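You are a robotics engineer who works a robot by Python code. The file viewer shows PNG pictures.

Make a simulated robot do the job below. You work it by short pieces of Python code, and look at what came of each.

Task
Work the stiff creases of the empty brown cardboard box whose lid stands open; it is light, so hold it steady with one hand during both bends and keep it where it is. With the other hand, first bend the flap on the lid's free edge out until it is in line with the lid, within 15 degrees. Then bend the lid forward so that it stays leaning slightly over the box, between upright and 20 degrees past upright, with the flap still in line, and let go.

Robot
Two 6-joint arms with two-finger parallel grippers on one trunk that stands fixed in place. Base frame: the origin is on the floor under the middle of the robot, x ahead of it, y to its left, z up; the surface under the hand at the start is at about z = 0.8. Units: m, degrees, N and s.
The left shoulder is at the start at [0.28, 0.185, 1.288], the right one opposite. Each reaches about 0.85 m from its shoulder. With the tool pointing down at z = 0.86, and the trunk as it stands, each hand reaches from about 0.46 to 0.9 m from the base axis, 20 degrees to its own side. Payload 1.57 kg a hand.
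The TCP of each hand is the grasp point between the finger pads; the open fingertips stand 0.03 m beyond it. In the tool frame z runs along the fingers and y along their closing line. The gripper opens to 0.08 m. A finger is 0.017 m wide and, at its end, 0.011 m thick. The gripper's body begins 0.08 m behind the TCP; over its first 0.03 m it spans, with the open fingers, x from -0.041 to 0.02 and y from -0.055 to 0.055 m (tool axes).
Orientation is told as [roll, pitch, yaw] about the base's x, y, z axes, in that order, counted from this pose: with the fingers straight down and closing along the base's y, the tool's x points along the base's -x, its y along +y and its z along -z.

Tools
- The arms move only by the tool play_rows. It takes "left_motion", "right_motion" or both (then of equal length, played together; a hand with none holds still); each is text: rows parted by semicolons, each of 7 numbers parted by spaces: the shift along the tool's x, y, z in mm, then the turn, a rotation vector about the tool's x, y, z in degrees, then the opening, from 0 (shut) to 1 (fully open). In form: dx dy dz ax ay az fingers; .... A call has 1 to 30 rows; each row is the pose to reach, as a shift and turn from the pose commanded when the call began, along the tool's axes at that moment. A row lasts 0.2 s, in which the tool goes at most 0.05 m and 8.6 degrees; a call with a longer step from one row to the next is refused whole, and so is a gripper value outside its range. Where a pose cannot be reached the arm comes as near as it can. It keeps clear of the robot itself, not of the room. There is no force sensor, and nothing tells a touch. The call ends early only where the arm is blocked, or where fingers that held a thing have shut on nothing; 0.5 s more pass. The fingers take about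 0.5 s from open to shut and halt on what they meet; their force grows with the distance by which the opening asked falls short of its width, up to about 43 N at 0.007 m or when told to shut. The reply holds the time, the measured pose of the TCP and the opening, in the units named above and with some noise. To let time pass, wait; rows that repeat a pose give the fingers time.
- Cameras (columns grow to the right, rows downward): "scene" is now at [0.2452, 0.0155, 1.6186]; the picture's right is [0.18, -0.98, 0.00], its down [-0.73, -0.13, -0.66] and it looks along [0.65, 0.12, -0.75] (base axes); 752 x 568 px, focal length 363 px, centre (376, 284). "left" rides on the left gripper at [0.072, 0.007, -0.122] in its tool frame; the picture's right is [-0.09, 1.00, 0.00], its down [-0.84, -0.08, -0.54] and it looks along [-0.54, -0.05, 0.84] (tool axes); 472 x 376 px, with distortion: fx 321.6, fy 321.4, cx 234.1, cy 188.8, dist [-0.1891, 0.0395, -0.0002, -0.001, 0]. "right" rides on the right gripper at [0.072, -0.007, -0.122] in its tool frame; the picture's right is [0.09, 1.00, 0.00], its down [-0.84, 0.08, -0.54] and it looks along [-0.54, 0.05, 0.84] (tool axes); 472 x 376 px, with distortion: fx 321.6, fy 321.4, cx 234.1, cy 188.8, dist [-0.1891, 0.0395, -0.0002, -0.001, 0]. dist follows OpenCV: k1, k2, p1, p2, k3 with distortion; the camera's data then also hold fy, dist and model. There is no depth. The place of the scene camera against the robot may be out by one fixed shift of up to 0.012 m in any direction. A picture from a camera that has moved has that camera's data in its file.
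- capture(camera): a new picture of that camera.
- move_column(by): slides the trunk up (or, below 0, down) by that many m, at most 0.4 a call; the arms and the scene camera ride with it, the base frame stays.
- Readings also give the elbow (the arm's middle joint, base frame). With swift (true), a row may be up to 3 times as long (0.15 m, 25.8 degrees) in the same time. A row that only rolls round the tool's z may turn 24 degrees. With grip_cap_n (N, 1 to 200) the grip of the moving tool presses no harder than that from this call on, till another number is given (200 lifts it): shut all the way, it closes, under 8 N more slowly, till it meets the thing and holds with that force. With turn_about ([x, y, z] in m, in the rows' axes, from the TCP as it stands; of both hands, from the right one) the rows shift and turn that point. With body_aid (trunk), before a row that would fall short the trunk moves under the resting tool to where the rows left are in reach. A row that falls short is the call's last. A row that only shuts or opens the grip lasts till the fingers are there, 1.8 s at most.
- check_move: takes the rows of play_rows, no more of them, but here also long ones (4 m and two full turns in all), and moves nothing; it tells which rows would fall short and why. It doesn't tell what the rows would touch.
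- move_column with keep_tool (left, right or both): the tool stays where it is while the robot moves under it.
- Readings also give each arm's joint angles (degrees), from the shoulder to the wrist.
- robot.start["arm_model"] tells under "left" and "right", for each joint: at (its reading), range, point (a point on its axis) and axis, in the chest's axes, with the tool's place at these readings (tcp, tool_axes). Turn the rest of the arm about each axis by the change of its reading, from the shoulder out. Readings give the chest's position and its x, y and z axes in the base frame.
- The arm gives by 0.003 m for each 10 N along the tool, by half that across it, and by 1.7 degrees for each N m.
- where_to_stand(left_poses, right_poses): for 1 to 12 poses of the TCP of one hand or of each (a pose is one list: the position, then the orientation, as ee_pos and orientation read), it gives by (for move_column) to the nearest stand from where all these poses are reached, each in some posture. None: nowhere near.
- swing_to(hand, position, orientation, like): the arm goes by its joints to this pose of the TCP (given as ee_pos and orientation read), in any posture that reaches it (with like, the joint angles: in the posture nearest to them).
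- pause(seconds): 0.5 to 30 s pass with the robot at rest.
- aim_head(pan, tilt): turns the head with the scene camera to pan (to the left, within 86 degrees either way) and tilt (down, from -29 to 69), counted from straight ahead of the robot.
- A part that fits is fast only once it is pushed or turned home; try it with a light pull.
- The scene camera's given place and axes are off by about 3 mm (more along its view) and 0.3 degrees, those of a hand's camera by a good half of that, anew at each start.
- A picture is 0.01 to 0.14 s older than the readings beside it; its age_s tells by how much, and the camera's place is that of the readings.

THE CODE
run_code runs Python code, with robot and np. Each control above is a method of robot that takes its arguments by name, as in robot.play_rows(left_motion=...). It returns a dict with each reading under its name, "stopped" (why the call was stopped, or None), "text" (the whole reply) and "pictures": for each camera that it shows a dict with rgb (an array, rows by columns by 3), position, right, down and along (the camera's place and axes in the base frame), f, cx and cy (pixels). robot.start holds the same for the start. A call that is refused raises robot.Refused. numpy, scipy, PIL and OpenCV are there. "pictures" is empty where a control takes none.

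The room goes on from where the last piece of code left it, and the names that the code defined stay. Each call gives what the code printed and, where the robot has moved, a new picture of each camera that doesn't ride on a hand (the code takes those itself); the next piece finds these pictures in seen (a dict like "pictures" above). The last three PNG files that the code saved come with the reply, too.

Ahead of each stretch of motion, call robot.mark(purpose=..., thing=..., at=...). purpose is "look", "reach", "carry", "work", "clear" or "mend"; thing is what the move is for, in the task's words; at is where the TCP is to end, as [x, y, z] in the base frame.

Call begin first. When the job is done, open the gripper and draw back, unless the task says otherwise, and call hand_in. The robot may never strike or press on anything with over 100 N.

Request:
begin()

```text
The code runs in /workdir/runs/start0.
time_s: 0.0
left_ee_pos: [0.5382, 0.2595, 1.3714]
left_orientation: [0.0, 0.0, 0.0]
left_grip_width: 0.0799
left_joint angles: [16.2, -10.4, 0.0, 111.4, 0.0, 79.0, -16.2]
left_elbow: [0.2561, 0.1796, 1.6183]
right_ee_pos: [0.5591, -0.2404, 1.3808]
right_orientation: [0.0, 0.0, 0.0]
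right_grip_width: 0.0801
right_joint angles: [11.4, -7.7, 0.0, 106.8, 0.0, 80.8, -11.4]
right_elbow: [0.2728, -0.1861, 1.6187]
trunk travel left (down, up): [-0.883, 0.107]
chest position: [0.2805, 0.0005, 1.2882]
chest axes: [[1.0, 0.0, -0.0001], [0.0, 1.0, 0.0], [0.0001, 0.0, 1.0]]
head pan, tilt: [10.3, 48.3]
at 0 s; pictures: scene
```

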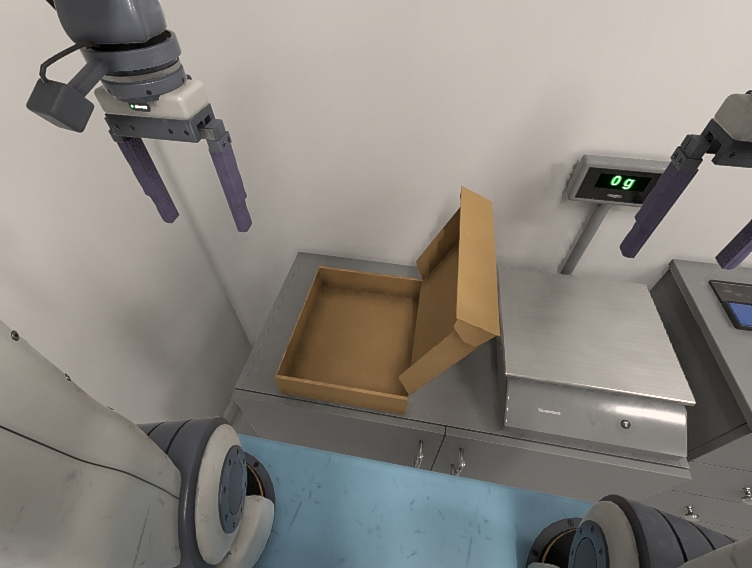

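```python
from PIL import Image
import json
print(robot.start.keys())
print(robot.start['text'])
print(robot.start['arm_model'])
P0={}
for c in ['scene','left','right']:
    r=robot.capture(camera=c)
    p=r['pictures'][c]
    P0[c]=p
    print(c,{k:(v if k!='rgb' else v.shape) for k,v in p.items()})
im=Image.fromarray(P0['scene']['rgb']).crop((250,160,550,440)).resize((1200,1120),Image.LANCZOS); im.save('s.png')
Image.fromarray(P0['left']['rgb']).resize((944,752),Image.LANCZOS).save('l.png')
Image.fromarray(P0['right']['rgb']).resize((944,752),Image.LANCZOS).save('r.png')
```

```text
dict_keys(['stopped', 'text', 'time_s', 'left_ee_pos', 'left_orientation', 'left_grip_width', 'left_joint angles', 'left_elbow', 'right_ee_pos', 'right_orientation', 'right_grip_width', 'right_joint angles', 'right_elbow', 'trunk travel left (down, up)', 'chest position', 'chest axes', 'head pan, tilt', 'pictures', 'arm_model'])
time_s: 0.0
left_ee_pos: [0.5382, 0.2595, 1.3714]
left_orientation: [0.0, 0.0, 0.0]
left_grip_width: 0.0799
left_joint angles: [16.2, -10.4, 0.0, 111.4, 0.0, 79.0, -16.2]
left_elbow: [0.2561, 0.1796, 1.6183]
right_ee_pos: [0.5591, -0.2404, 1.3808]
right_orientation: [0.0, 0.0, 0.0]
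right_grip_width: 0.0801
right_joint angles: [11.4, -7.7, 0.0, 106.8, 0.0, 80.8, -11.4]
right_elbow: [0.2728, -0.1861, 1.6187]
trunk travel left (down, up): [-0.883, 0.107]
chest position: [0.2805, 0.0005, 1.2882]
chest axes: [[1.0, 0.0, -0.0001], [0.0, 1.0, 0.0], [0.0001, 0.0, 1.0]]
head pan, tilt: [10.3, 48.3]
{'left': {'at': [16.19, -10.37, 0.0, 111.41, -0.01, 78.96, -16.19], 'range': [[-112.0, 112.0], [-18.0, 155.0], [0.0, 0.0], [2.0, 147.0], [-164.0, 164.0], [-115.0, 115.0], [-172.0, 172.0]], 'point': [[-0.0001, 0.185, -0.0999], [-0.0001, 0.185, 0.0001], [-0.0171, 0.1801, 0.0971], [-0.0234, 0.1782, 0.3297], [0.071, 0.2057, 0.3467], [0.2578, 0.2599, 0.3088], [0.2578, 0.2599, 0.2388]], 'axis': [[-0.0001, 0.0, 1.0], [-0.2788, 0.9603, 0.0], [0.0, 0.0, 0.0], [-0.2788, 0.9603, 0.0], [-0.9426, -0.2736, 0.1914], [-0.2788, 0.9604, 0.0001], [0.0, -0.0001, 1.0]], 'slides': [False, False, False, False, False, False, False], 'tcp': [0.2578, 0.2599, 0.0838], 'tool_axes': [[-1.0, 0.0, 0.0], [0.0, 1.0, 0.0001], [0.0, 0.0001, -1.0]]}, 'right': {'at': [11.42, -7.66, 0.0, 106.81, -0.01, 80.84, -11.42], 'range': [[-112.0, 112.0], [-18.0, 155.0], [0.0, 0.0], [2.0, 147.0], [-164.0, 164.0], [-115.0, 115.0], [-172.0, 172.0]], 'point': [[-0.0001, -0.185, -0.0999], [-0.0001, -0.185, 0.0001], [-0.013, -0.1824, 0.0978], [-0.0086, -0.1833, 0.3305], [0.0872, -0.2026, 0.3507], [0.2789, -0.2414, 0.3192], [0.279, -0.2414, 0.2492]], 'axis': [[0.0001, 0.0, -1.0], [0.1979, 0.9802, 0.0], [0.0, 0.0, 0.0], [0.1979, 0.9802, 0.0], [0.9678, -0.1954, -0.1589], [0.1979, 0.9802, -0.0001], [0.0002, -0.0001, -1.0]], 'slides': [False, False, False, False, False, False, False], 'tcp': [0.279, -0.2414, 0.0942], 'tool_axes': [[-1.0, -0.0001, -0.0002], [-0.0001, 1.0, -0.0001], [0.0002, -0.0001, -1.0]]}}
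scene {'position': array([0.2452, 0.0155, 1.6186]), 'right': array([ 0.179 , -0.9839,  0.    ]), 'down': array([-0.7349, -0.1337, -0.6649]), 'along': array([ 0.6542,  0.119 , -0.7469]), 'f': 362.9, 'cx': 376.0, 'cy': 284.0, 'age_s': 0.042, 'rgb': (568, 752, 3)}
left {'position': array([0.4649, 0.2669, 1.4935]), 'right': array([ 9.210e-02,  9.957e-01, -2.000e-04]), 'down': array([ 0.8373, -0.0774,  0.5412]), 'along': array([ 0.5389, -0.0501, -0.8409]), 'f': 321.6, 'cx': 234.1, 'cy': 188.8, 'fy': 321.4, 'dist': array([-0.1891,  0.0395, -0.0002, -0.001 ,  0.    ]), 'model': 'radial', 'age_s': 0.02, 'rgb': (376, 472, 3)}
right {'position': array([ 0.4881, -0.2483,  1.504 ]), 'right': array([-9.200e-02,  9.957e-01, -4.000e-04]), 'down': array([0.8357, 0.0774, 0.5437]), 'along': array([ 0.5415,  0.0497, -0.8393]), 'f': 321.6, 'cx': 234.1, 'cy': 188.8, 'fy': 321.4, 'dist': array([-0.1891,  0.0395, -0.0002, -0.001 ,  0.    ]), 'model': 'radial', 'age_s': 0.021, 'rgb': (376, 472, 3)}
at 0 s; pictures: s.png, l.png, r.png
```

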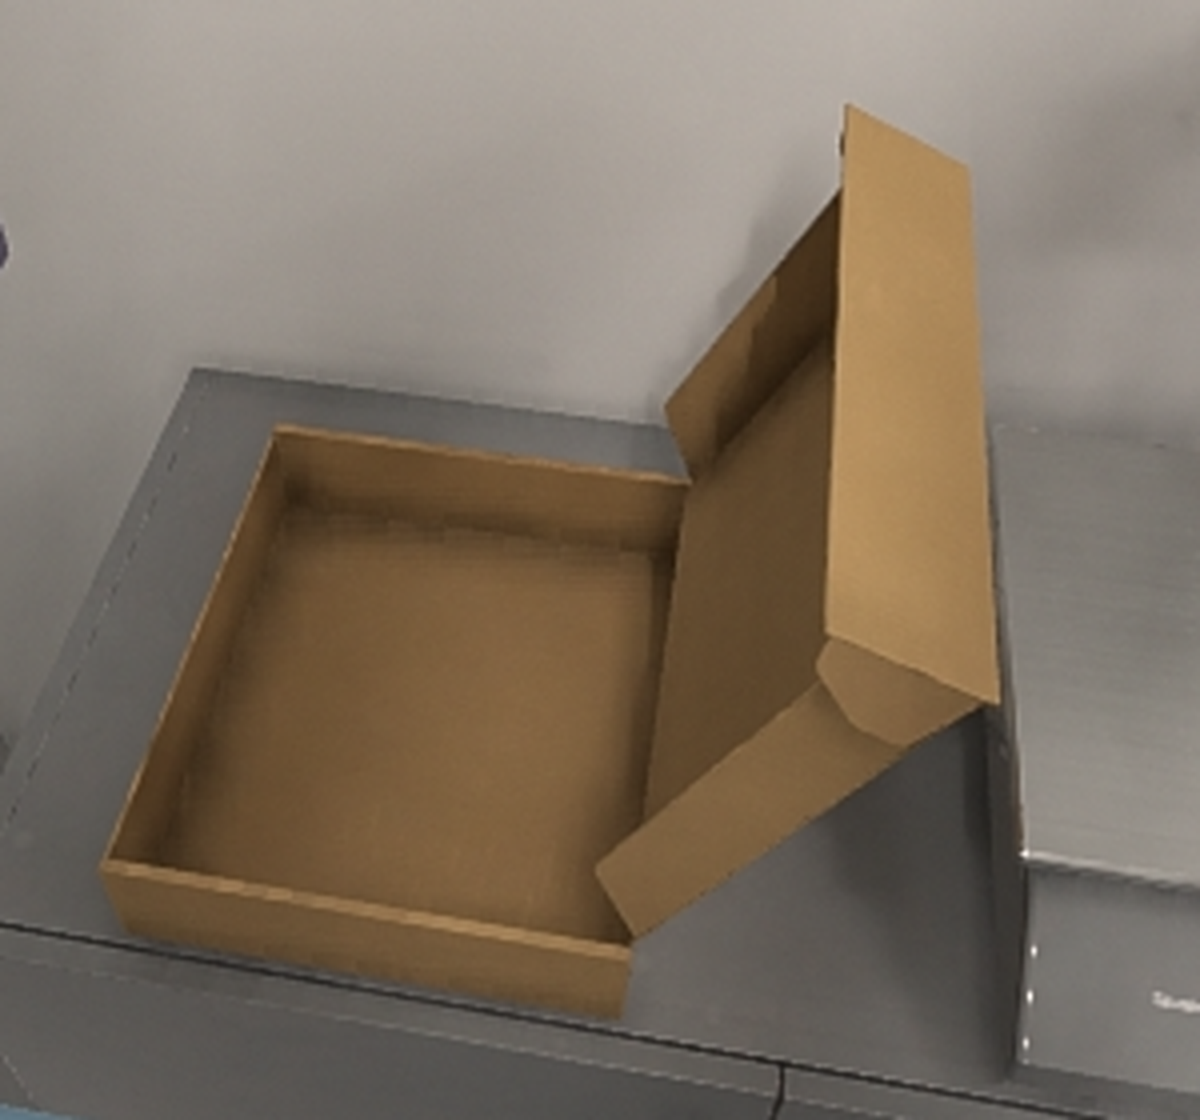

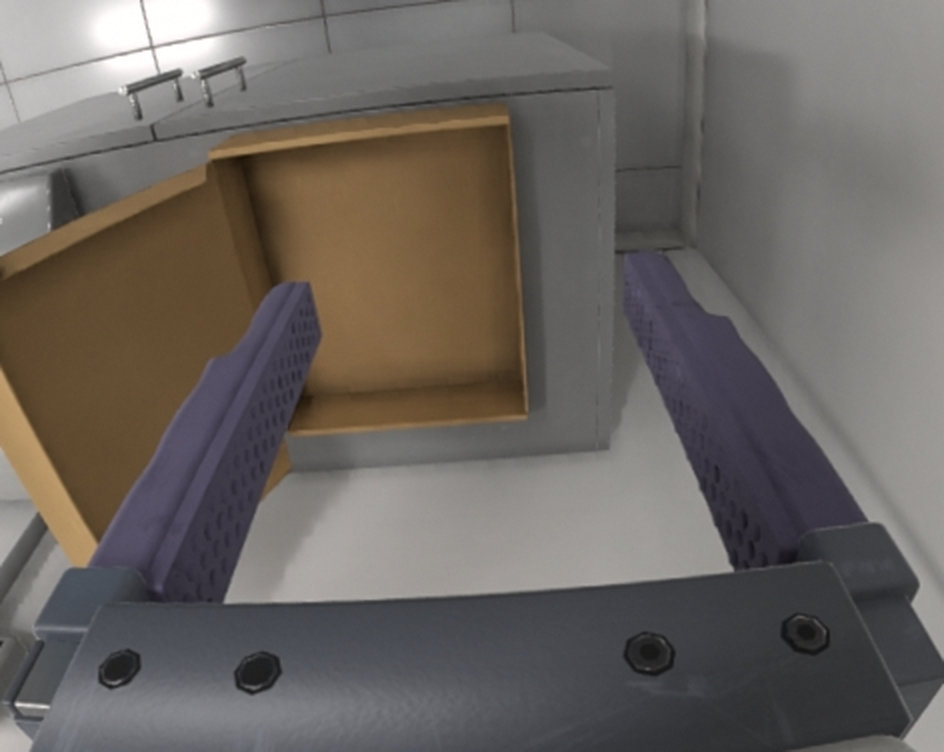

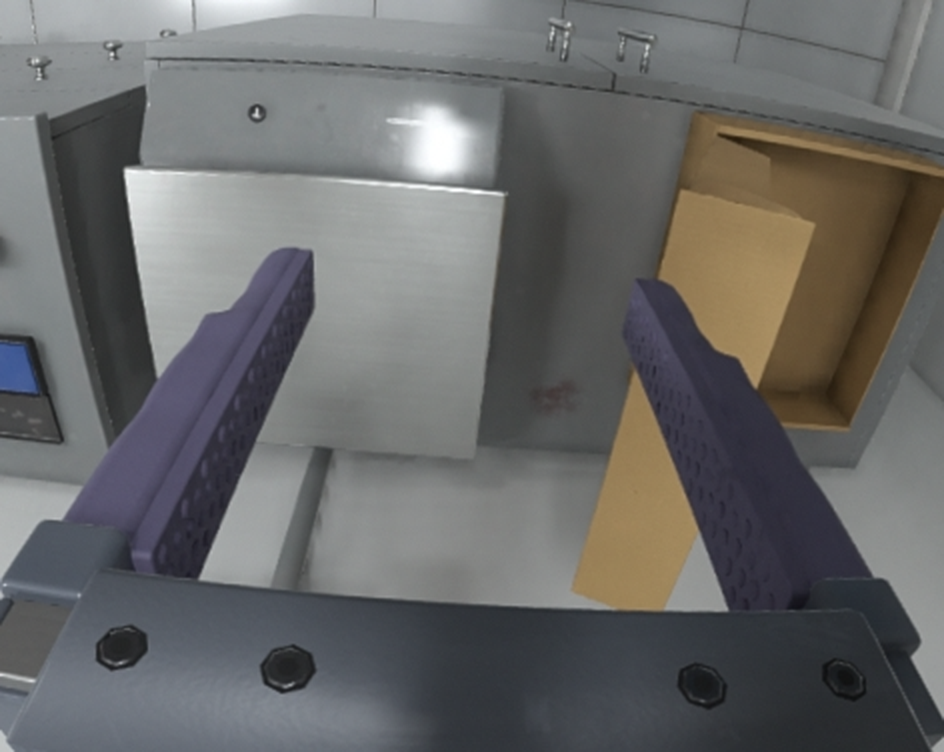

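```python
import cv2
from scipy.spatial.transform import Rotation as Rot
def ray(p,u,v):
    if 'dist' in p:
        K=np.array([[p['f'],0,p['cx']],[0,p['fy'],p['cy']],[0,0,1]])
        xy=cv2.undistortPointsIter(np.array([[[u,v]]],float),K,np.array(p['dist']),None,None,(3,50,1e-9))[0,0]
    else: xy=np.array([(u-p['cx'])/p['f'],(v-p['cy'])/p['f']])
    d=p['right']*xy[0]+p['down']*xy[1]+p['along']
    return np.array(p['position']),d/np.linalg.norm(d)
def proj(p,X):
    X=np.atleast_2d(X)-p['position']
    c=np.stack([X@p['right'],X@p['down'],X@p['along']],1)
    if 'dist' in p:
        K=np.array([[p['f'],0,p['cx']],[0,p['fy'],p['cy']],[0,0,1]])
        return cv2.projectPoints(c,np.zeros(3),np.zeros(3),K,np.array(p['dist']))[0][:,0]
    return np.stack([p['cx']+p['f']*c[:,0]/c[:,2],p['cy']+p['f']*c[:,1]/c[:,2]],1)
def tri(obs):
    A=np.zeros((3,3));b=np.zeros(3);rs=[ray(*o) for o in obs]
    for o,d in rs:
        M=np.eye(3)-np.outer(d,d);A+=M;b+=M@o
    X=np.linalg.solve(A,b)
    return X,[round(float(np.linalg.norm(np.cross(X-o,d))),4) for o,d in rs]
def onz(p,u,v,z):
    o,d=ray(p,u,v);return o+d*(z-o[2])/d[2]
S=lambda x,y:(P0['scene'],250+x/4-.5,160+y/4-.5)
L=lambda x,y:(P0['left'],x/2-.5,y/2-.5)
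R=lambda x,y:(P0['right'],x/2-.5,y/2-.5)
np.set_printoptions(precision=4,suppress=True)
for n,o in dict(A=[S(103,862),L(510,120)],B=[S(277,427),L(527,417),R(850,429)],D=[S(632,950),L(210,153),R(695,113)],E=[S(998,706),R(681,190)],F=[S(828,632),R(813,222)],G=[S(968,168),R(573,591)],
  Abot=[S(128,932),L(507,103)],cabfar=[S(192,368),L(609,449),R(857,467)],scale=[S(1025,855),R(505,192)]).items():
    print(n,*tri(o))
def crop(p,box,s,name):
    im=Image.fromarray(p['rgb']).crop(box); im=im.resize((im.width*s,im.height*s),Image.BICUBIC); im.save(name)
crop(P0['scene'],(385,290,515,425),8,'s.png')
crop(P0['right'],(320,40,472,160),8,'r.png')
crop(P0['left'],(0,40,160,300),5,'l.png')
```

```text
A [0.5722 0.2935 0.9093] [0.0008, 0.0008]
B [0.9197 0.2964 0.8847] [0.0074, 0.0051, 0.0035]
D [ 0.582  -0.0033  0.8595] [0.0179, 0.0025, 0.0157]
E [ 0.5811 -0.1162  1.1494] [0.0036, 0.0036]
F [ 0.5804 -0.0466  1.1803] [0.0039, 0.0039]
G [ 0.9368 -0.1145  1.1455] [0.0034, 0.0034]
Abot [0.5701 0.2952 0.8281] [0.0008, 0.0008]
cabfar [1.0455 0.413  0.8053] [0.0085, 0.0062, 0.0038]
scale [ 0.6657 -0.1958  0.9008] [0.0035, 0.0035]
at 0 s; pictures: s.png, r.png, l.png
```

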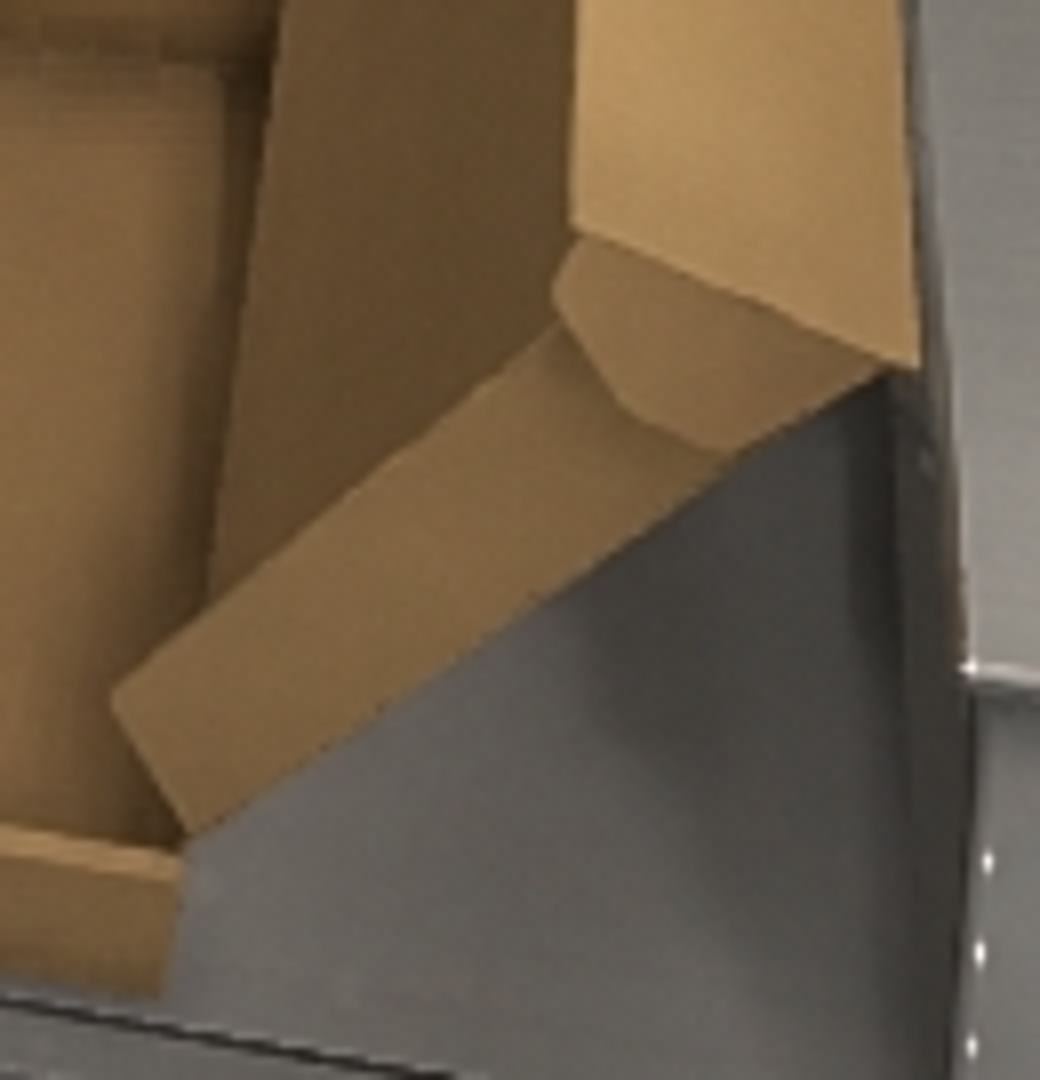

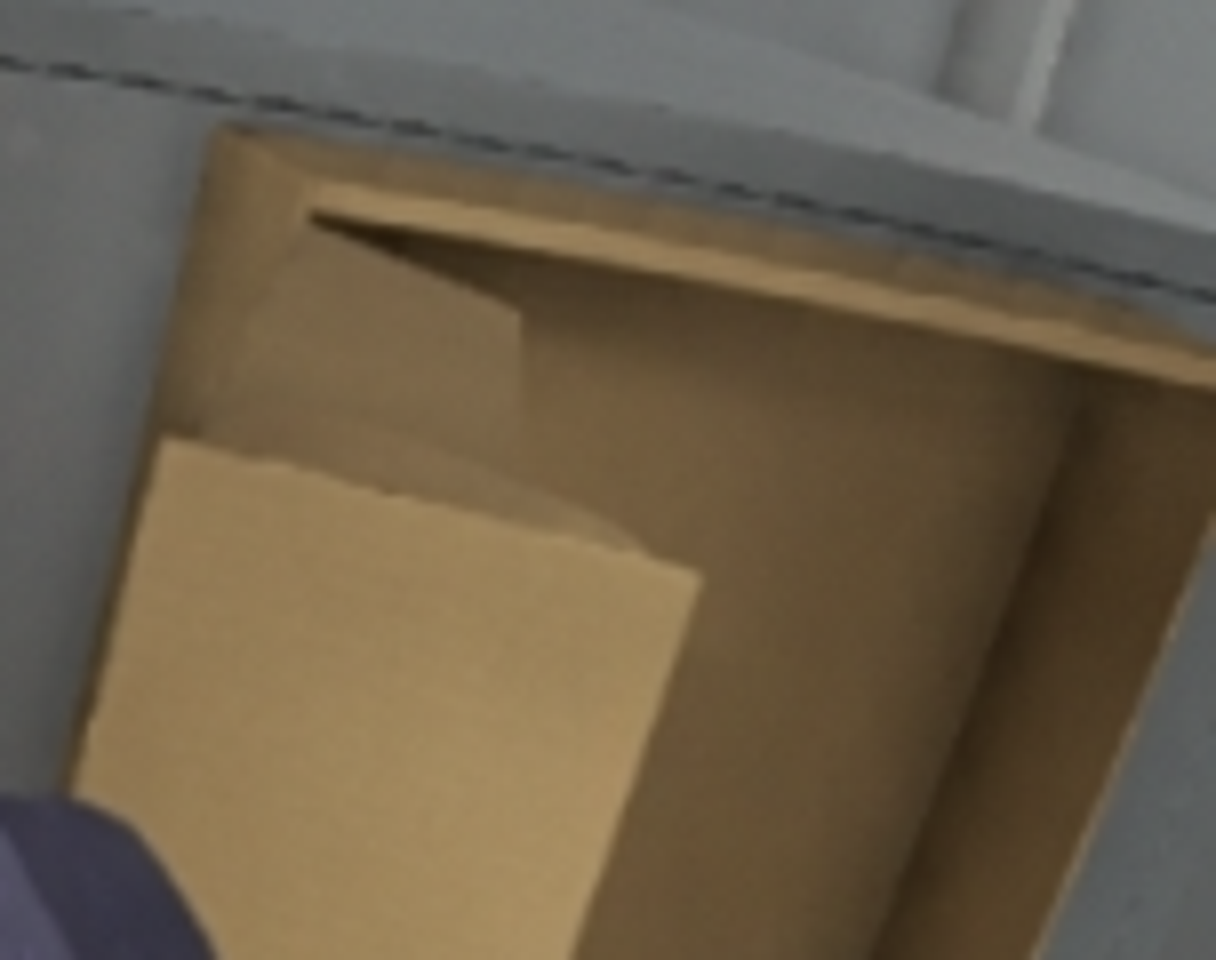

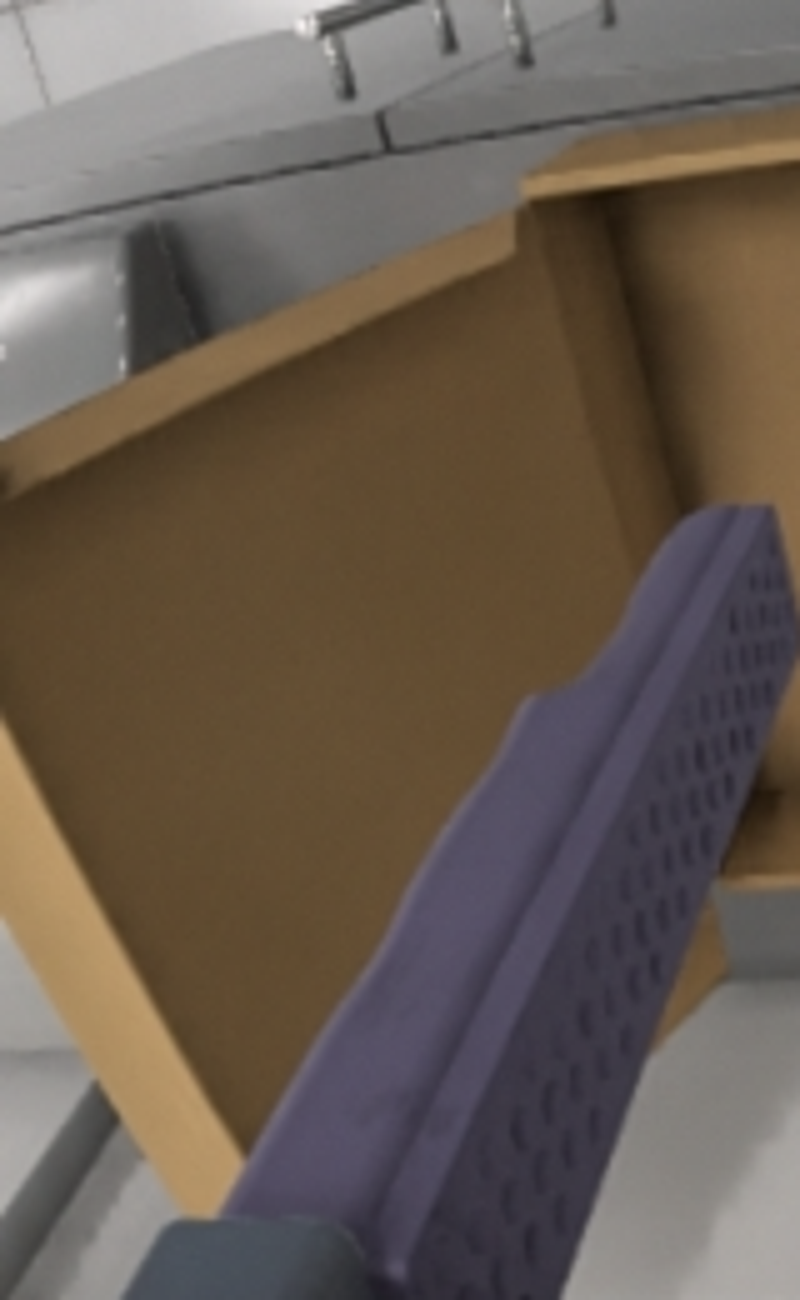

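```python
from scipy.optimize import least_squares
from scipy import ndimage
from PIL import ImageDraw
AM=robot.start['arm_model']; CH=np.array(robot.start['chest position'])
def fk(h,q):
    m=AM[h]; Rr=np.eye(3); t=np.zeros(3); pts=[]
    for i in range(7):
        p=np.array(m['point'][i]); a=np.array(m['axis'][i]); pts.append(Rr@p+t+CH)
        if np.linalg.norm(a)<.5: continue
        Ri=Rot.from_rotvec(a/np.linalg.norm(a)*np.radians(q[i]-m['at'][i])).as_matrix()
        t=t+Rr@(p-Ri@p); Rr=Rr@Ri
    return Rr@np.array(m['tcp'])+t+CH, Rr@np.array(m['tool_axes']).T, np.array(pts)
def ik(h,p,Rm,q0):
    idx=[0,1,3,4,5,6]; rg=np.array(AM[h]['range'])[idx]
    def f(x):
        q=np.zeros(7);q[idx]=x;a,b,_=fk(h,q)
        return np.r_[(a-p)*10,Rot.from_matrix(b@Rm.T).as_rotvec()]
    s=least_squares(f,np.clip(np.array(q0)[idx],rg[:,0]+.01,rg[:,1]-.01),bounds=(rg[:,0],rg[:,1]))
    q=np.zeros(7);q[idx]=s.x;return q,np.linalg.norm(s.fun)
def Rtool(al,phi,yaw=0):
    a,f=np.radians([al,phi]); d=np.array([0,np.cos(a),np.sin(a)]); ex=np.array([1.,0,0])
    z=-np.cos(f)*d+np.sin(f)*ex; x=-np.cos(f)*ex-np.sin(f)*d
    return Rot.from_euler('z',yaw,degrees=True).as_matrix()@np.stack([x,np.cross(z,x),z],1)
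for phi in (10,20):
  q=robot.start['right_joint angles']
  for al,s in [(60,.15),(24,.13),(24,.055),(50,.055),(80,.055),(110,.055),(140,.055),(160,.055)]:
    p=np.array([0.72,-0.115+s*np.cos(np.radians(al)),1.148+s*np.sin(np.radians(al))])
    q,e=ik('right',p,Rtool(al,phi),q); pts=fk('right',q)[2]
    print(phi,al,s,q.round(0),round(e,3),'elb',pts[3].round(2),'wr',pts[5].round(2))
for phi in (25,35,40):
  for back in (0.09,0):
    Rm=Rtool(90,phi); q,e=ik('left',np.array([.63,.295,.853])-back*Rm[:,2],Rm,robot.start['left_joint angles']); pts=fk('left',q)[2]
    print('L',phi,q.round(0),round(e,3),'elb',pts[3].round(2),pts[4].round(2),'wr',pts[5].round(2))
print('floor corner',onz(*L(697,248),0))
crop(P0['scene'],(265,250,435,425),6,'s.png')
crop(P0['left'],(90,35,290,235),5,'l.png')
crop(P0['right'],(270,160,450,320),6,'r.png')
```

```text
10 60 0.15 [-33.  30.   0.  84. -32.  76.  40.] 0.0 elb [ 0.44 -0.08  1.56] wr [0.68 0.07 1.47]
10 24 0.13 [-44.  59.   0.  66. -51. 101.  50.] 0.0 elb [0.49 0.02 1.43] wr [0.68 0.21 1.29]
10 24 0.055 [-39.  55.   0.  82. -54.  90.  57.] 0.0 elb [ 0.51 -0.    1.45] wr [0.68 0.14 1.26]
10 50 0.055 [-32.  38.   0.  94. -43.  69.  51.] 0.0 elb [ 0.48 -0.06  1.53] wr [0.68 0.06 1.36]
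10 80 0.055 [-16.  24.   0. 104. -17.  46.  27.] 0.0 elb [ 0.44 -0.14  1.57] wr [ 0.68 -0.07  1.42]
10 110 0.055 [  4.  23.   0. 109.  31.  43. -24.] 0.0 elb [ 0.44 -0.19  1.58] wr [ 0.68 -0.21  1.41]
10 140 0.055 [ 20.  35.   0. 107.  59.  63. -56.] 0.0 elb [ 0.49 -0.26  1.54] wr [ 0.68 -0.33  1.33]
10 160 0.055 [ 25.  49.   0. 102.  68.  80. -65.] 0.0 elb [ 0.52 -0.3   1.48] wr [ 0.68 -0.37  1.24]
20 60 0.15 [-35.  25.   0.  95. -40.  66.  48.] 0.0 elb [ 0.42 -0.09  1.57] wr [0.64 0.07 1.46]
20 24 0.13 [-46.  54.   0.  78. -57.  92.  56.] 0.0 elb [0.48 0.02 1.45] wr [0.64 0.2  1.29]
20 24 0.055 [-41.  51.   0.  93. -62.  83.  64.] 0.0 elb [ 0.49 -0.    1.47] wr [0.64 0.13 1.26]
20 50 0.055 [-34.  34.   0. 104. -53.  60.  61.] 0.0 elb [ 0.46 -0.07  1.54] wr [0.64 0.06 1.35]
20 80 0.055 [-18.  20.   0. 114. -28.  33.  38.] 0.0 elb [ 0.42 -0.14  1.59] wr [ 0.64 -0.07  1.41]
20 110 0.055 [  3.  19.   0. 118.  43.  30. -35.] 0.0 elb [ 0.42 -0.19  1.59] wr [ 0.64 -0.21  1.4 ]
20 140 0.055 [ 20.  32.   0. 116.  72.  57. -67.] 0.0 elb [ 0.47 -0.26  1.55] wr [ 0.64 -0.32  1.32]
20 160 0.055 [ 27.  45.   0. 112.  78.  75. -73.] 0.0 elb [ 0.51 -0.3   1.49] wr [ 0.64 -0.37  1.24]
L 25 [ 27.  59.   0. 139. -17. -42. -12.] 0.0 elb [0.55 0.32 1.43] [0.55 0.32 1.33] wr [0.5  0.3  1.14]
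L 25 [ 23.  74.   0. 123. -15. -41. -10.] 0.0 elb [0.58 0.31 1.35] [0.59 0.32 1.25] wr [0.53 0.3  1.06]
L 35 [ 33.  68.   0. 143. -21. -62. -18.] 0.0 elb [0.55 0.36 1.38] [0.53 0.35 1.28] wr [0.45 0.3  1.11]
L 35 [ 26.  79.   0. 125. -18. -57. -12.] 0.0 elb [0.58 0.33 1.32] [0.57 0.33 1.22] wr [0.5  0.3  1.04]
L 40 [ 37.  73.   0. 143. -24. -71. -22.] 0.0 elb [0.54 0.38 1.35] [0.52 0.36 1.26] wr [0.43 0.3  1.09]
L 40 [ 28.  81.   0. 125. -20. -64. -13.] 0.0 elb [0.57 0.34 1.3 ] [0.56 0.34 1.2 ] wr [0.49 0.3  1.03]
floor corner [1.0856 0.7848 0.    ]
at 0 s; pictures: s.png, l.png, r.png
```

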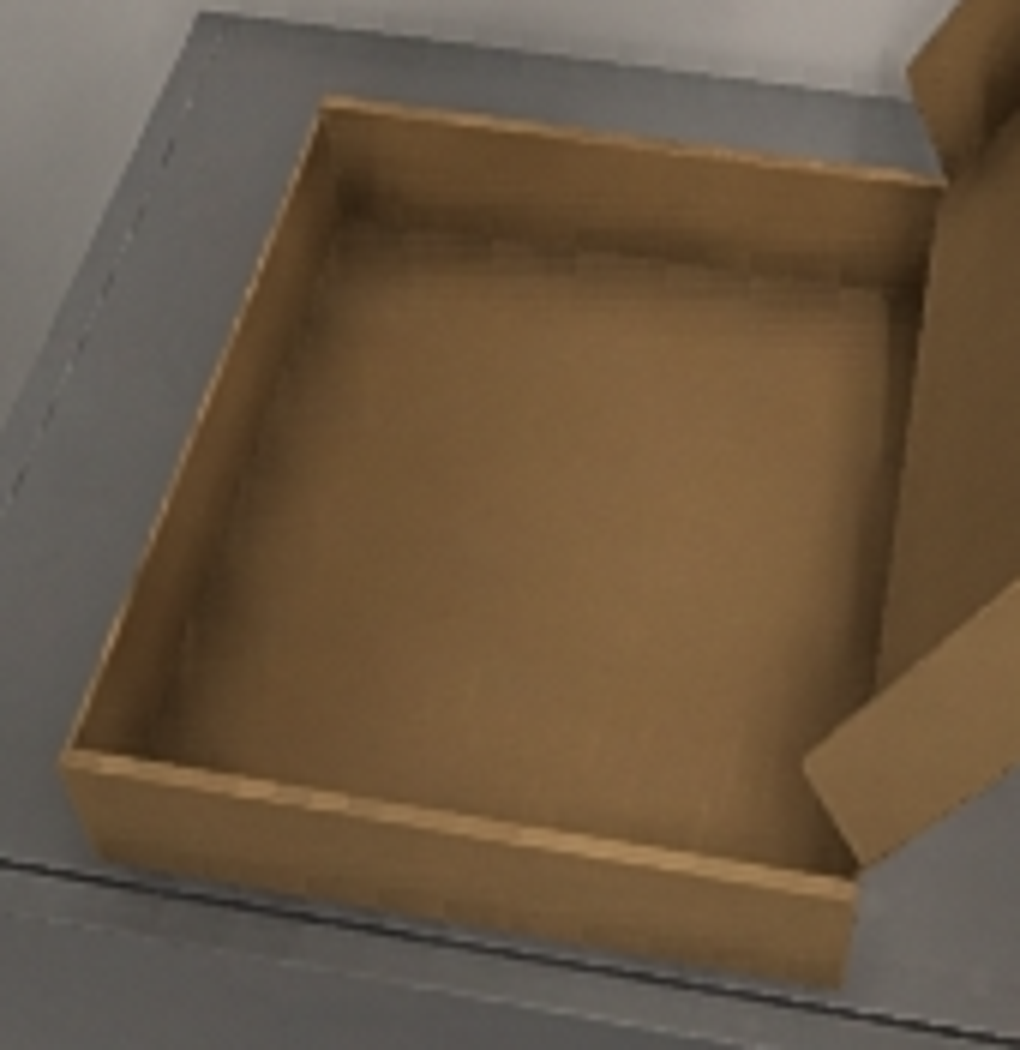

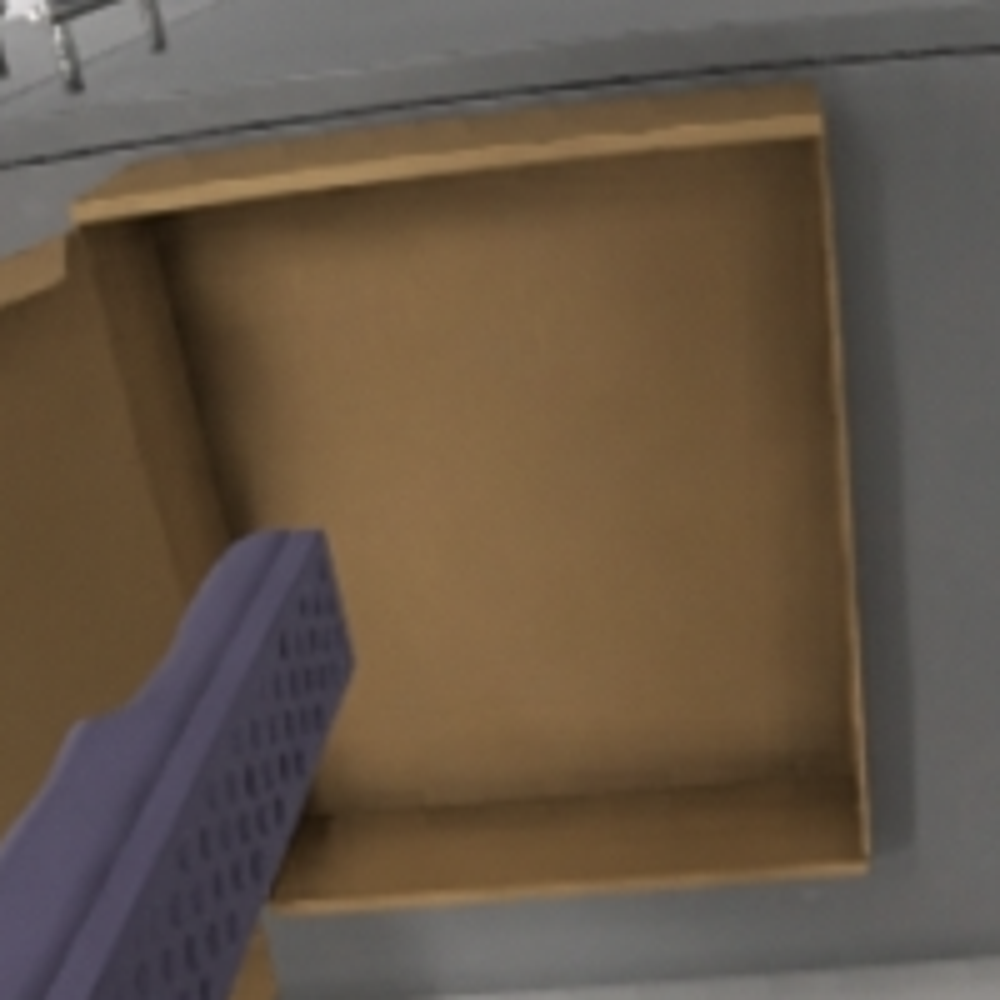

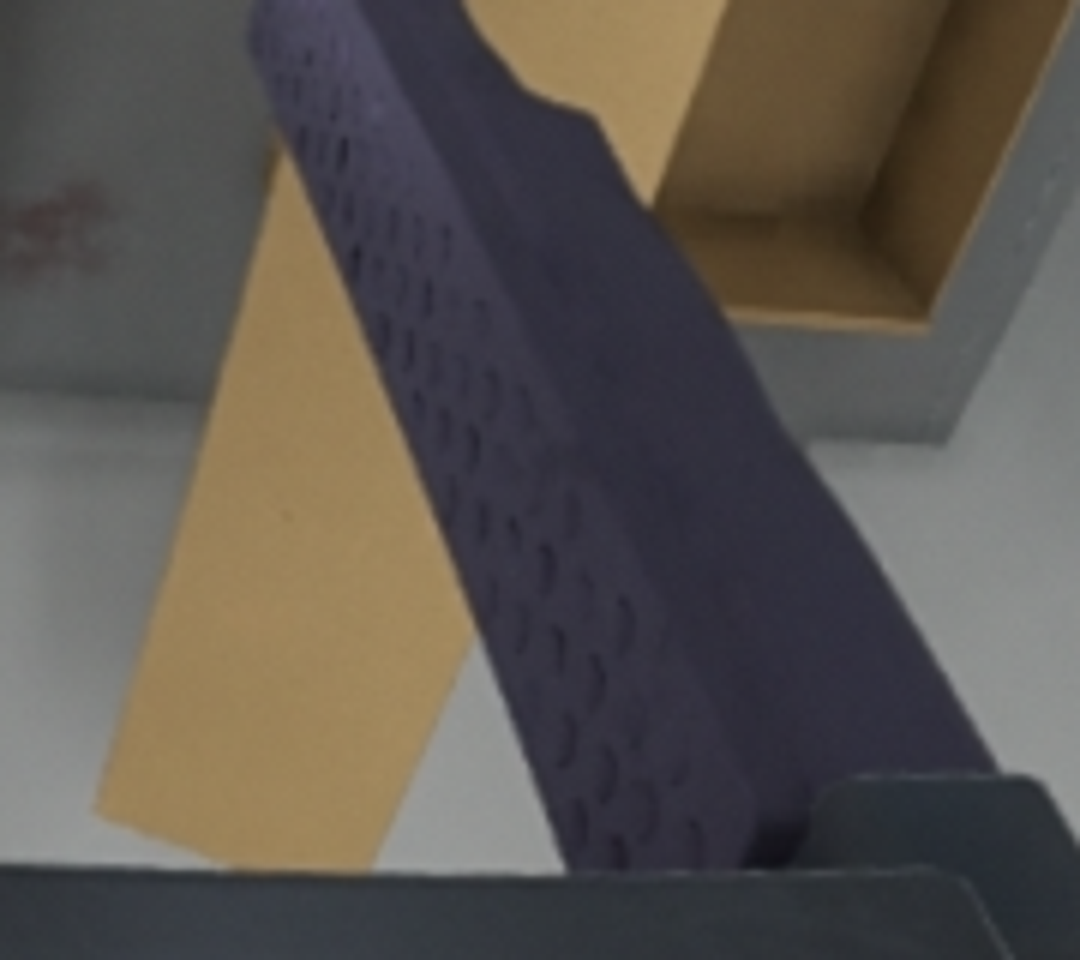

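```python
names=['x0','y0','z0','psi','W','Dp','H','Ll','be','Lf','al','e']
def model(m):
    b,a=np.radians([m['be'],m['al']]); c=np.array([0,np.cos(b),np.sin(b)])*m['Ll']; f=np.array([0,np.cos(a),np.sin(a)])*m['Lf']
    W,D,H,e=m['W'],m['Dp'],m['H'],m['e']
    P=dict(A=[0,D,0],B=[W,D,0],C=[W,0,0],D=[0,0,0],Ab=[0,D,-H],Db=[0,0,-H],Bb=[W,D,-H],E=c+[e,0,0],G=c+[W-e,0,0],F=c+f+[e,0,0],H=c+f+[W-e,0,0])
    Rz=Rot.from_euler('z',m['psi'],degrees=True).as_matrix()
    return {k:Rz@np.array(v,float)+[m['x0'],m['y0'],m['z0']] for k,v in P.items()}
def corr(p,c):
    B=np.stack([p['right'],p['down'],p['along']],1); B2=B@Rot.from_rotvec(np.radians(c[3:])).as_matrix()
    q=dict(p); q['position']=p['position']+B@c[:3]; q['right'],q['down'],q['along']=B2.T; return q
OBS=[]
def add(cam,p,org,s,**kw):
    for k,(x,y) in kw.items(): OBS.append((cam,p,k,np.array([org[0]+x/s-.5,org[1]+y/s-.5])))
add('scene',P0['scene'],(265,250),6,A=(58,765),B=(322,97),D=(856,902),Ab=(101,858),Db=(841,989))
add('scene',P0['scene'],(385,290),8,E=(920,370),F=(571,224))
add('scene',P0['scene'],(250,160),4,G=(968,168),H=(847,103))
add('left',P0['left'],(90,35),5,A=(824,113),B=(870,871),D=(71,204),Ab=(818,82))
add('right',P0['right'],(320,40),8,E=(163,435),F=(704,572),Db=(218,125))
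add('right',P0['right'],(270,160),6,G=(94,812),B=(930,334))
CAMS=['scene','left','right']
m0=dict(x0=.575,y0=0,z0=.88,psi=0,W=.36,Dp=.3,H=.08,Ll=.29,be=113,Lf=.076,al=24,e=.004)
LINES=[]
def fit(m0):
    def f(x):
        m=dict(zip(names,x[:12])); P=model(m); C=dict(zip(CAMS,x[12:].reshape(3,6))); r=[]
        for cam,p,k,uv in OBS: r+=list((proj(corr(p,C[cam]),P[k])[0]-uv)/.5)
        for cam,p,k,uv in LINES:
            o,d=ray(corr(p,C[cam]),*uv); n=np.cross(P[k[0]]-o,P[k[1]]-o); r.append(d@n/np.linalg.norm(n)*p['f']/.5)
        r+=list(C['scene']/[.006,.006,.007,.3,.3,.3])
        for c in CAMS[1:]: r+=list(C[c]/[.0018,.0018,.0025,.2,.2,.2])
        return np.array(r)
    s=least_squares(f,np.r_[[m0[k] for k in names],np.zeros(18)],x_scale='jac')
    sd=np.sqrt(np.diag(np.linalg.inv(s.jac.T@s.jac)))
    for k,v,d in zip(names,s.x,sd): print(k,round(v,4),'+-',round(d,4))
    print(s.x[12:].reshape(3,6)); print([(o[0][0],o[2],(s.fun[2*i:2*i+2]*.5).round(1).tolist()) for i,o in enumerate(OBS)])
    print((s.fun[2*len(OBS):2*len(OBS)+len(LINES)]*.5).round(1))
    return dict(zip(names,s.x[:12])),dict(zip(CAMS,s.x[12:].reshape(3,6)))
M,CC=fit(m0); print(model(M))
```

```text
x0 0.5748 +- 0.0021
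y0 0.002 +- 0.002
z0 0.8797 +- 0.0052
psi 0.0007 +- 0.1515
W 0.3475 +- 0.0028
Dp 0.2932 +- 0.0022
H 0.0777 +- 0.0021
Ll 0.2974 +- 0.0027
be 114.2293 +- 0.2588
Lf 0.0768 +- 0.0008
al 23.9382 +- 0.7469
e 0.0008 +- 0.0008
[[ 0.0041  0.0063  0.0033 -0.0972  0.2499  0.0987]
 [ 0.0003  0.0005 -0.0012 -0.0463 -0.0128 -0.0301]
 [ 0.0002 -0.0001  0.0005  0.175  -0.0251 -0.1022]]
[('s', 'A', [0.1, 0.1]), ('s', 'B', [0.2, 0.1]), ('s', 'D', [-0.1, -0.3]), ('s', 'Ab', [-0.2, 0.1]), ('s', 'Db', [0.1, -0.2]), ('s', 'E', [-0.0, 0.4]), ('s', 'F', [0.0, -0.3]), ('s', 'G', [0.3, -0.1]), ('s', 'H', [-0.2, 0.1]), ('l', 'A', [0.5, 0.2]), ('l', 'B', [0.2, 0.1]), ('l', 'D', [-0.2, -0.1]), ('l', 'Ab', [-0.5, -0.1]), ('r', 'E', [0.1, -0.0]), ('r', 'F', [-0.2, 0.1]), ('r', 'Db', [0.1, -0.2]), ('r', 'G', [0.1, 0.1]), ('r', 'B', [-0.1, -0.3])]
[]
{'A': array([0.5748, 0.2952, 0.8797]), 'B': array([0.9223, 0.2952, 0.8797]), 'C': array([0.9223, 0.002 , 0.8797]), 'D': array([0.5748, 0.002 , 0.8797]), 'Ab': array([0.5748, 0.2952, 0.802 ]), 'Db': array([0.5748, 0.002 , 0.802 ]), 'Bb': array([0.9223, 0.2952, 0.802 ]), 'E': array([ 0.5757, -0.12  ,  1.1509]), 'G': array([ 0.9215, -0.12  ,  1.1509]), 'F': array([ 0.5757, -0.0498,  1.1821]), 'H': array([ 0.9215, -0.0498,  1.1821])}
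at 0 s; pictures: none, as the robot has not moved
```

```python
R0=np.diag([-1.,1,-1])
def Rof(o): return Rot.from_euler('xyz',o,degrees=True).as_matrix()@R0
rs=[robot.capture(camera='left') for _ in range(6)]
print(rs[0]['text'])
CMD={}
for h in ('left','right'):
    ps=[r[h+'_ee_pos'] for r in rs if h+'_ee_pos' in r]+[robot.start[h+'_ee_pos']]
    CMD[h]=(np.mean(ps,0),R0.copy()); print(h,CMD[h][0],np.std(ps,0))
def rows(h,path):
    p0,Rm=CMD[h]; out=[]
    for p,Rr,g in path:
        d=Rm.T@(p-p0)*1000; a=Rot.from_matrix(Rm.T@Rr).as_rotvec(degrees=True)
        out.append(' '.join('%.2f'%v for v in np.r_[d,a])+' %.3f'%g)
    return '; '.join(out)
def play(check=False,left=None,right=None,**kw):
    a={h+'_motion':rows(h,p) for h,p in (('left',left),('right',right)) if p}
    if check: r=robot.check_move(**a); print(r['text']); return r
    r=robot.play_rows(**a,**kw); print(r['text']); print('stopped',r['stopped'])
    for h,p in (('left',left),('right',right)):
        if p and not r['stopped']: CMD[h]=(p[-1][0].copy(),p[-1][1].copy())
        print(h,'err mm',((np.array(r[h+'_ee_pos'])-CMD[h][0])*1000).round(1),'deg',Rot.from_matrix(Rof(r[h+'_orientation'])@CMD[h][1].T).as_rotvec(degrees=True).round(2))
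    return r
def ease(n): t=np.arange(1,n+1)/n; return t*t*(3-2*t)
def bez(P,t):
    P=[np.array(p,float) for p in P]
    while len(P)>1: P=[a+(b-a)*t for a,b in zip(P,P[1:])]
    return P[0]
def slerp(A,B,t): return A@Rot.from_rotvec(Rot.from_matrix(A.T@B).as_rotvec()*t).as_matrix()
def curve(h,P,Rend,g0,g1,n): return [(bez([CMD[h][0]]+P,t),slerp(CMD[h][1],Rend,t),g0+(g1-g0)*t) for t in ease(n)]
t=np.radians(40); RL=np.stack([[0,np.cos(t),-np.sin(t)],[1,0,0],[0,-np.sin(t),-np.cos(t)]],1)
GL=np.array([0.579,0.225,0.853]); preL=GL-0.09*RL[:,2]
PHI=15
def dvec(a): return np.array([0,np.cos(np.radians(a)),np.sin(np.radians(a))])
RR=Rtool(24,PHI); preR=np.array([0.73,-0.119,1.149])+0.053*dvec(24)-0.08*RR[:,2]
pl=curve('left',[[0.58,0.36,1.08],preL],RL,1,.6,19)
pr=curve('right',[[0.66,0.04,1.34],preR],RR,1,.6,19)
ql=robot.start['left_joint angles'];qr=robot.start['right_joint angles']
def dense(pts): return np.concatenate([np.linspace(a,b,12) for a,b in zip(pts,pts[1:])])
for a,b in zip(pl,pr):
    ql,e1=ik('left',a[0],a[1],ql);qr,e2=ik('right',b[0],b[1],qr)
    A_=dense(np.r_[fk('left',ql)[2][1:],[a[0]]]);B_=dense(np.r_[fk('right',qr)[2][1:],[b[0]]])
    print(ql.round(0),qr.round(0),round(e1+e2,3),np.linalg.norm(A_[:,None]-B_[None],axis=2).min().round(3),'low tip',(b[0]+b[1]@[0,.04*b[2]+.011,.03]).round(3))
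play(True,left=pl,right=pr);
```

```text
taken
left [0.5382 0.2595 1.3714] [0. 0. 0.]
right [ 0.5591 -0.2404  1.3808] [0. 0. 0.]
[ 17. -10.   0. 112.   0.  78. -17.] [ 10.  -8.   0. 107.  -1.  80. -10.] 0.0 0.362 low tip [ 0.561 -0.185  1.35 ]
[ 18. -10.   0. 115.   1.  75. -21.] [  6.  -8.   0. 108.  -2.  79.  -6.] 0.0 0.363 low tip [ 0.565 -0.174  1.346]
[ 20.  -9.   0. 118.   3.  70. -27.] [  1.  -7.   0. 108.  -4.  78.  -0.] 0.0 0.365 low tip [ 0.572 -0.157  1.341]
[ 23.  -7.   0. 121.   5.  64. -35.] [ -6.  -5.   0. 107.  -8.  77.   7.] 0.0 0.367 low tip [ 0.582 -0.136  1.334]
[ 27.  -4.   0. 125.   9.  58. -46.] [-14.  -3.   0. 106. -12.  77.  15.] 0.0 0.363 low tip [ 0.592 -0.112  1.325]
[ 30.   1.   0. 128.  13.  51. -59.] [-21.   1.   0. 104. -16.  77.  23.] 0.0 0.352 low tip [ 0.604 -0.088  1.315]
[ 33.   7.   0. 130.  19.  45. -73.] [-27.   6.   0. 102. -20.  78.  30.] 0.0 0.336 low tip [ 0.617 -0.065  1.303]
[ 36.  14.   0. 131.  26.  41. -89.] [-32.  11.   0.  98. -24.  80.  35.] 0.0 0.319 low tip [ 0.63  -0.045  1.289]
[  38.   21.    0.  130.   33.   38. -106.] [-36.  17.   0.  95. -28.  82.  40.] 0.0 0.301 low tip [ 0.643 -0.027  1.275]
[  40.   29.    0.  128.   39.   37. -121.] [-40.  23.   0.  91. -32.  85.  43.] 0.0 0.285 low tip [ 0.656 -0.014  1.26 ]
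[  41.   37.    0.  126.   43.   37. -134.] [-42.  29.   0.  87. -36.  87.  46.] 0.0 0.271 low tip [ 0.667 -0.004  1.244]
[  41.   43.    0.  123.   46.   37. -145.] [-44.  34.   0.  84. -39.  89.  48.] 0.0 0.26 low tip [0.678 0.001 1.228]
[  41.   50.    0.  119.   47.   39. -153.] [-45.  39.   0.  82. -42.  91.  50.] 0.0 0.25 low tip [0.688 0.003 1.213]
[  41.   55.    0.  116.   47.   40. -160.] [-45.  43.   0.  80. -45.  92.  51.] 0.0 0.243 low tip [0.697 0.002 1.199]
[  41.   59.    0.  113.   47.   41. -165.] [-46.  47.   0.  78. -48.  93.  52.] 0.0 0.238 low tip [ 0.704 -0.001  1.186]
[  40.   63.    0.  110.   47.   42. -168.] [-46.  50.   0.  77. -50.  94.  53.] 0.0 0.235 low tip [ 0.709 -0.004  1.174]
[  40.   66.    0.  108.   46.   43. -171.] [-46.  52.   0.  76. -52.  95.  54.] 0.0 0.233 low tip [ 0.714 -0.008  1.166]
[  39.   67.    0.  106.   46.   44. -172.] [-46.  54.   0.  76. -53.  95.  55.] 0.005 0.231 low tip [ 0.716 -0.011  1.16 ]
[  39.   68.    0.  106.   45.   44. -172.] [-46.  54.   0.  76. -53.  95.  55.] 0.009 0.23 low tip [ 0.717 -0.012  1.158]
every row is in reach
at 0 s; pictures: scene
```

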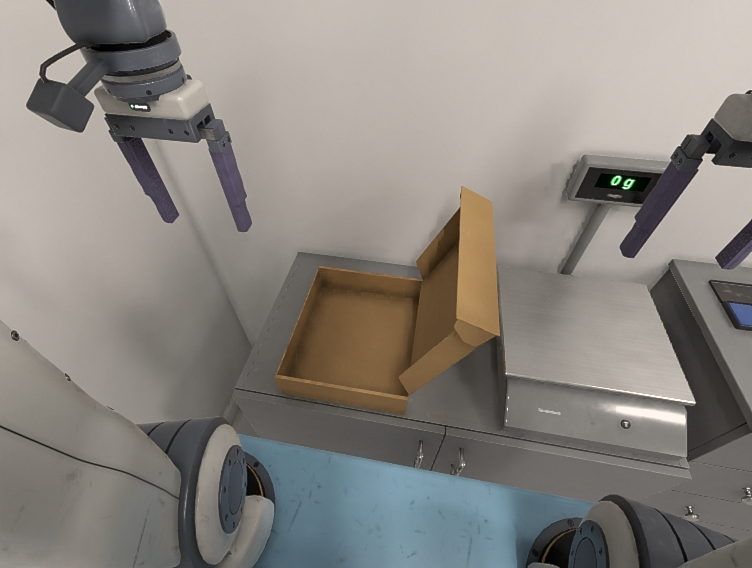

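```python
t=np.radians(45); RL=np.stack([[0,-np.cos(t),np.sin(t)],[-1,0,0],[0,-np.sin(t),-np.cos(t)]],1); print(np.linalg.det(RL))
GL=np.array([0.579,0.232,0.853]); preL=GL-0.095*RL[:,2]
pl=curve('left',[[0.58,0.35,1.06],preL],RL,1,.6,19)
pr=curve('right',[[0.66,0.06,1.34],preR],RR,1,.6,19)
ql=robot.start['left_joint angles'];qr=robot.start['right_joint angles']
for a,b in zip(pl+[(GL,RL,0)],pr+pr[-1:]):
    ql,e1=ik('left',a[0],a[1],ql);qr,e2=ik('right',b[0],b[1],qr)
    A_=dense(np.r_[fk('left',ql)[2][1:],[a[0]]]);B_=dense(np.r_[fk('right',qr)[2][1:],[b[0]]])
    print(ql.round(0),qr.round(0),round(e1+e2,3),np.linalg.norm(A_[:,None]-B_[None],axis=2).min().round(3))
print(fk('left',ql)[2])
def steps(h,path):
    P=[CMD[h]]+path
    return max(np.linalg.norm(a[0]-b[0]) for a,b in zip(P,P[1:])).round(4),max(np.degrees(Rot.from_matrix(a[1].T@b[1]).magnitude()) for a,b in zip(P,P[1:])).round(2)
print(steps('left',pl),steps('right',pr))
play(True,left=pl,right=pr);
```

```text
1.0
[ 16. -10.   0. 112.   0.  78. -16.] [ 10.  -8.   0. 107.  -1.  80. -10.] 0.0 0.362
[ 18.  -8.   0. 113.   1.  76. -15.] [  6.  -8.   0. 108.  -2.  79.  -6.] 0.0 0.364
[ 19.  -6.   0. 115.   2.  73. -14.] [  0.  -7.   0. 108.  -4.  78.   0.] 0.0 0.367
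[ 21.  -2.   0. 117.   3.  70. -13.] [ -7.  -5.   0. 107.  -8.  78.   8.] 0.0 0.37
[ 24.   3.   0. 119.   4.  66. -11.] [-15.  -2.   0. 106. -12.  77.  16.] 0.0 0.366
[ 26.   9.   0. 120.   6.  62.  -9.] [-22.   2.   0. 104. -16.  78.  24.] 0.0 0.349
[ 28.  15.   0. 120.   9.  58.  -7.] [-28.   7.   0. 101. -20.  79.  31.] 0.0 0.325
[ 30.  23.   0. 119.  12.  55.  -6.] [-33.  12.   0.  97. -24.  81.  36.] 0.0 0.298
[ 32.  30.   0. 117.  15.  53.  -4.] [-38.  18.   0.  93. -28.  83.  41.] 0.0 0.275
[ 34.  37.   0. 115.  18.  52.  -2.] [-41.  24.   0.  89. -32.  86.  44.] 0.0 0.257
[ 36.  44.   0. 112.  22.  51.  -0.] [-43.  30.   0.  85. -35.  88.  46.] 0.0 0.244
[ 37.  50.   0. 109.  26.  51.   2.] [-44.  35.   0.  82. -39.  90.  48.] 0.0 0.236
[ 39.  56.   0. 107.  29.  51.   3.] [-45.  40.   0.  80. -42.  92.  49.] 0.0 0.232
[ 40.  60.   0. 104.  32.  51.   5.] [-46.  44.   0.  78. -45.  93.  51.] 0.0 0.232
[ 41.  64.   0. 103.  35.  51.   6.] [-46.  48.   0.  77. -48.  94.  52.] 0.0 0.234
[ 41.  67.   0. 101.  38.  51.   7.] [-46.  50.   0.  76. -50.  95.  53.] 0.0 0.237
[ 42.  69.   0. 100.  40.  51.   8.] [-46.  52.   0.  76. -52.  95.  54.] 0.0 0.24
[ 42.  71.   0. 100.  41.  52.   9.] [-46.  54.   0.  76. -53.  95.  55.] 0.0 0.243
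[ 42.  71.   0. 100.  42.  52.   9.] [-46.  54.   0.  76. -53.  95.  55.] 0.0 0.244
[35. 81.  0. 99. 56. 45. -1.] [-46.  54.   0.  76. -53.  95.  55.] 0.0 0.2
[[0.2804 0.1855 1.1883]
 [0.2804 0.1855 1.2883]
 [0.3606 0.2408 1.3034]
 [0.5523 0.3727 1.3039]
 [0.5807 0.3923 1.2102]
 [0.579  0.3911 1.0121]
 [0.579  0.3416 0.9626]]
(np.float64(0.0388), np.float64(7.76)) (np.float64(0.0327), np.float64(5.32))
every row is in reach
at 0 s; pictures: scene
```

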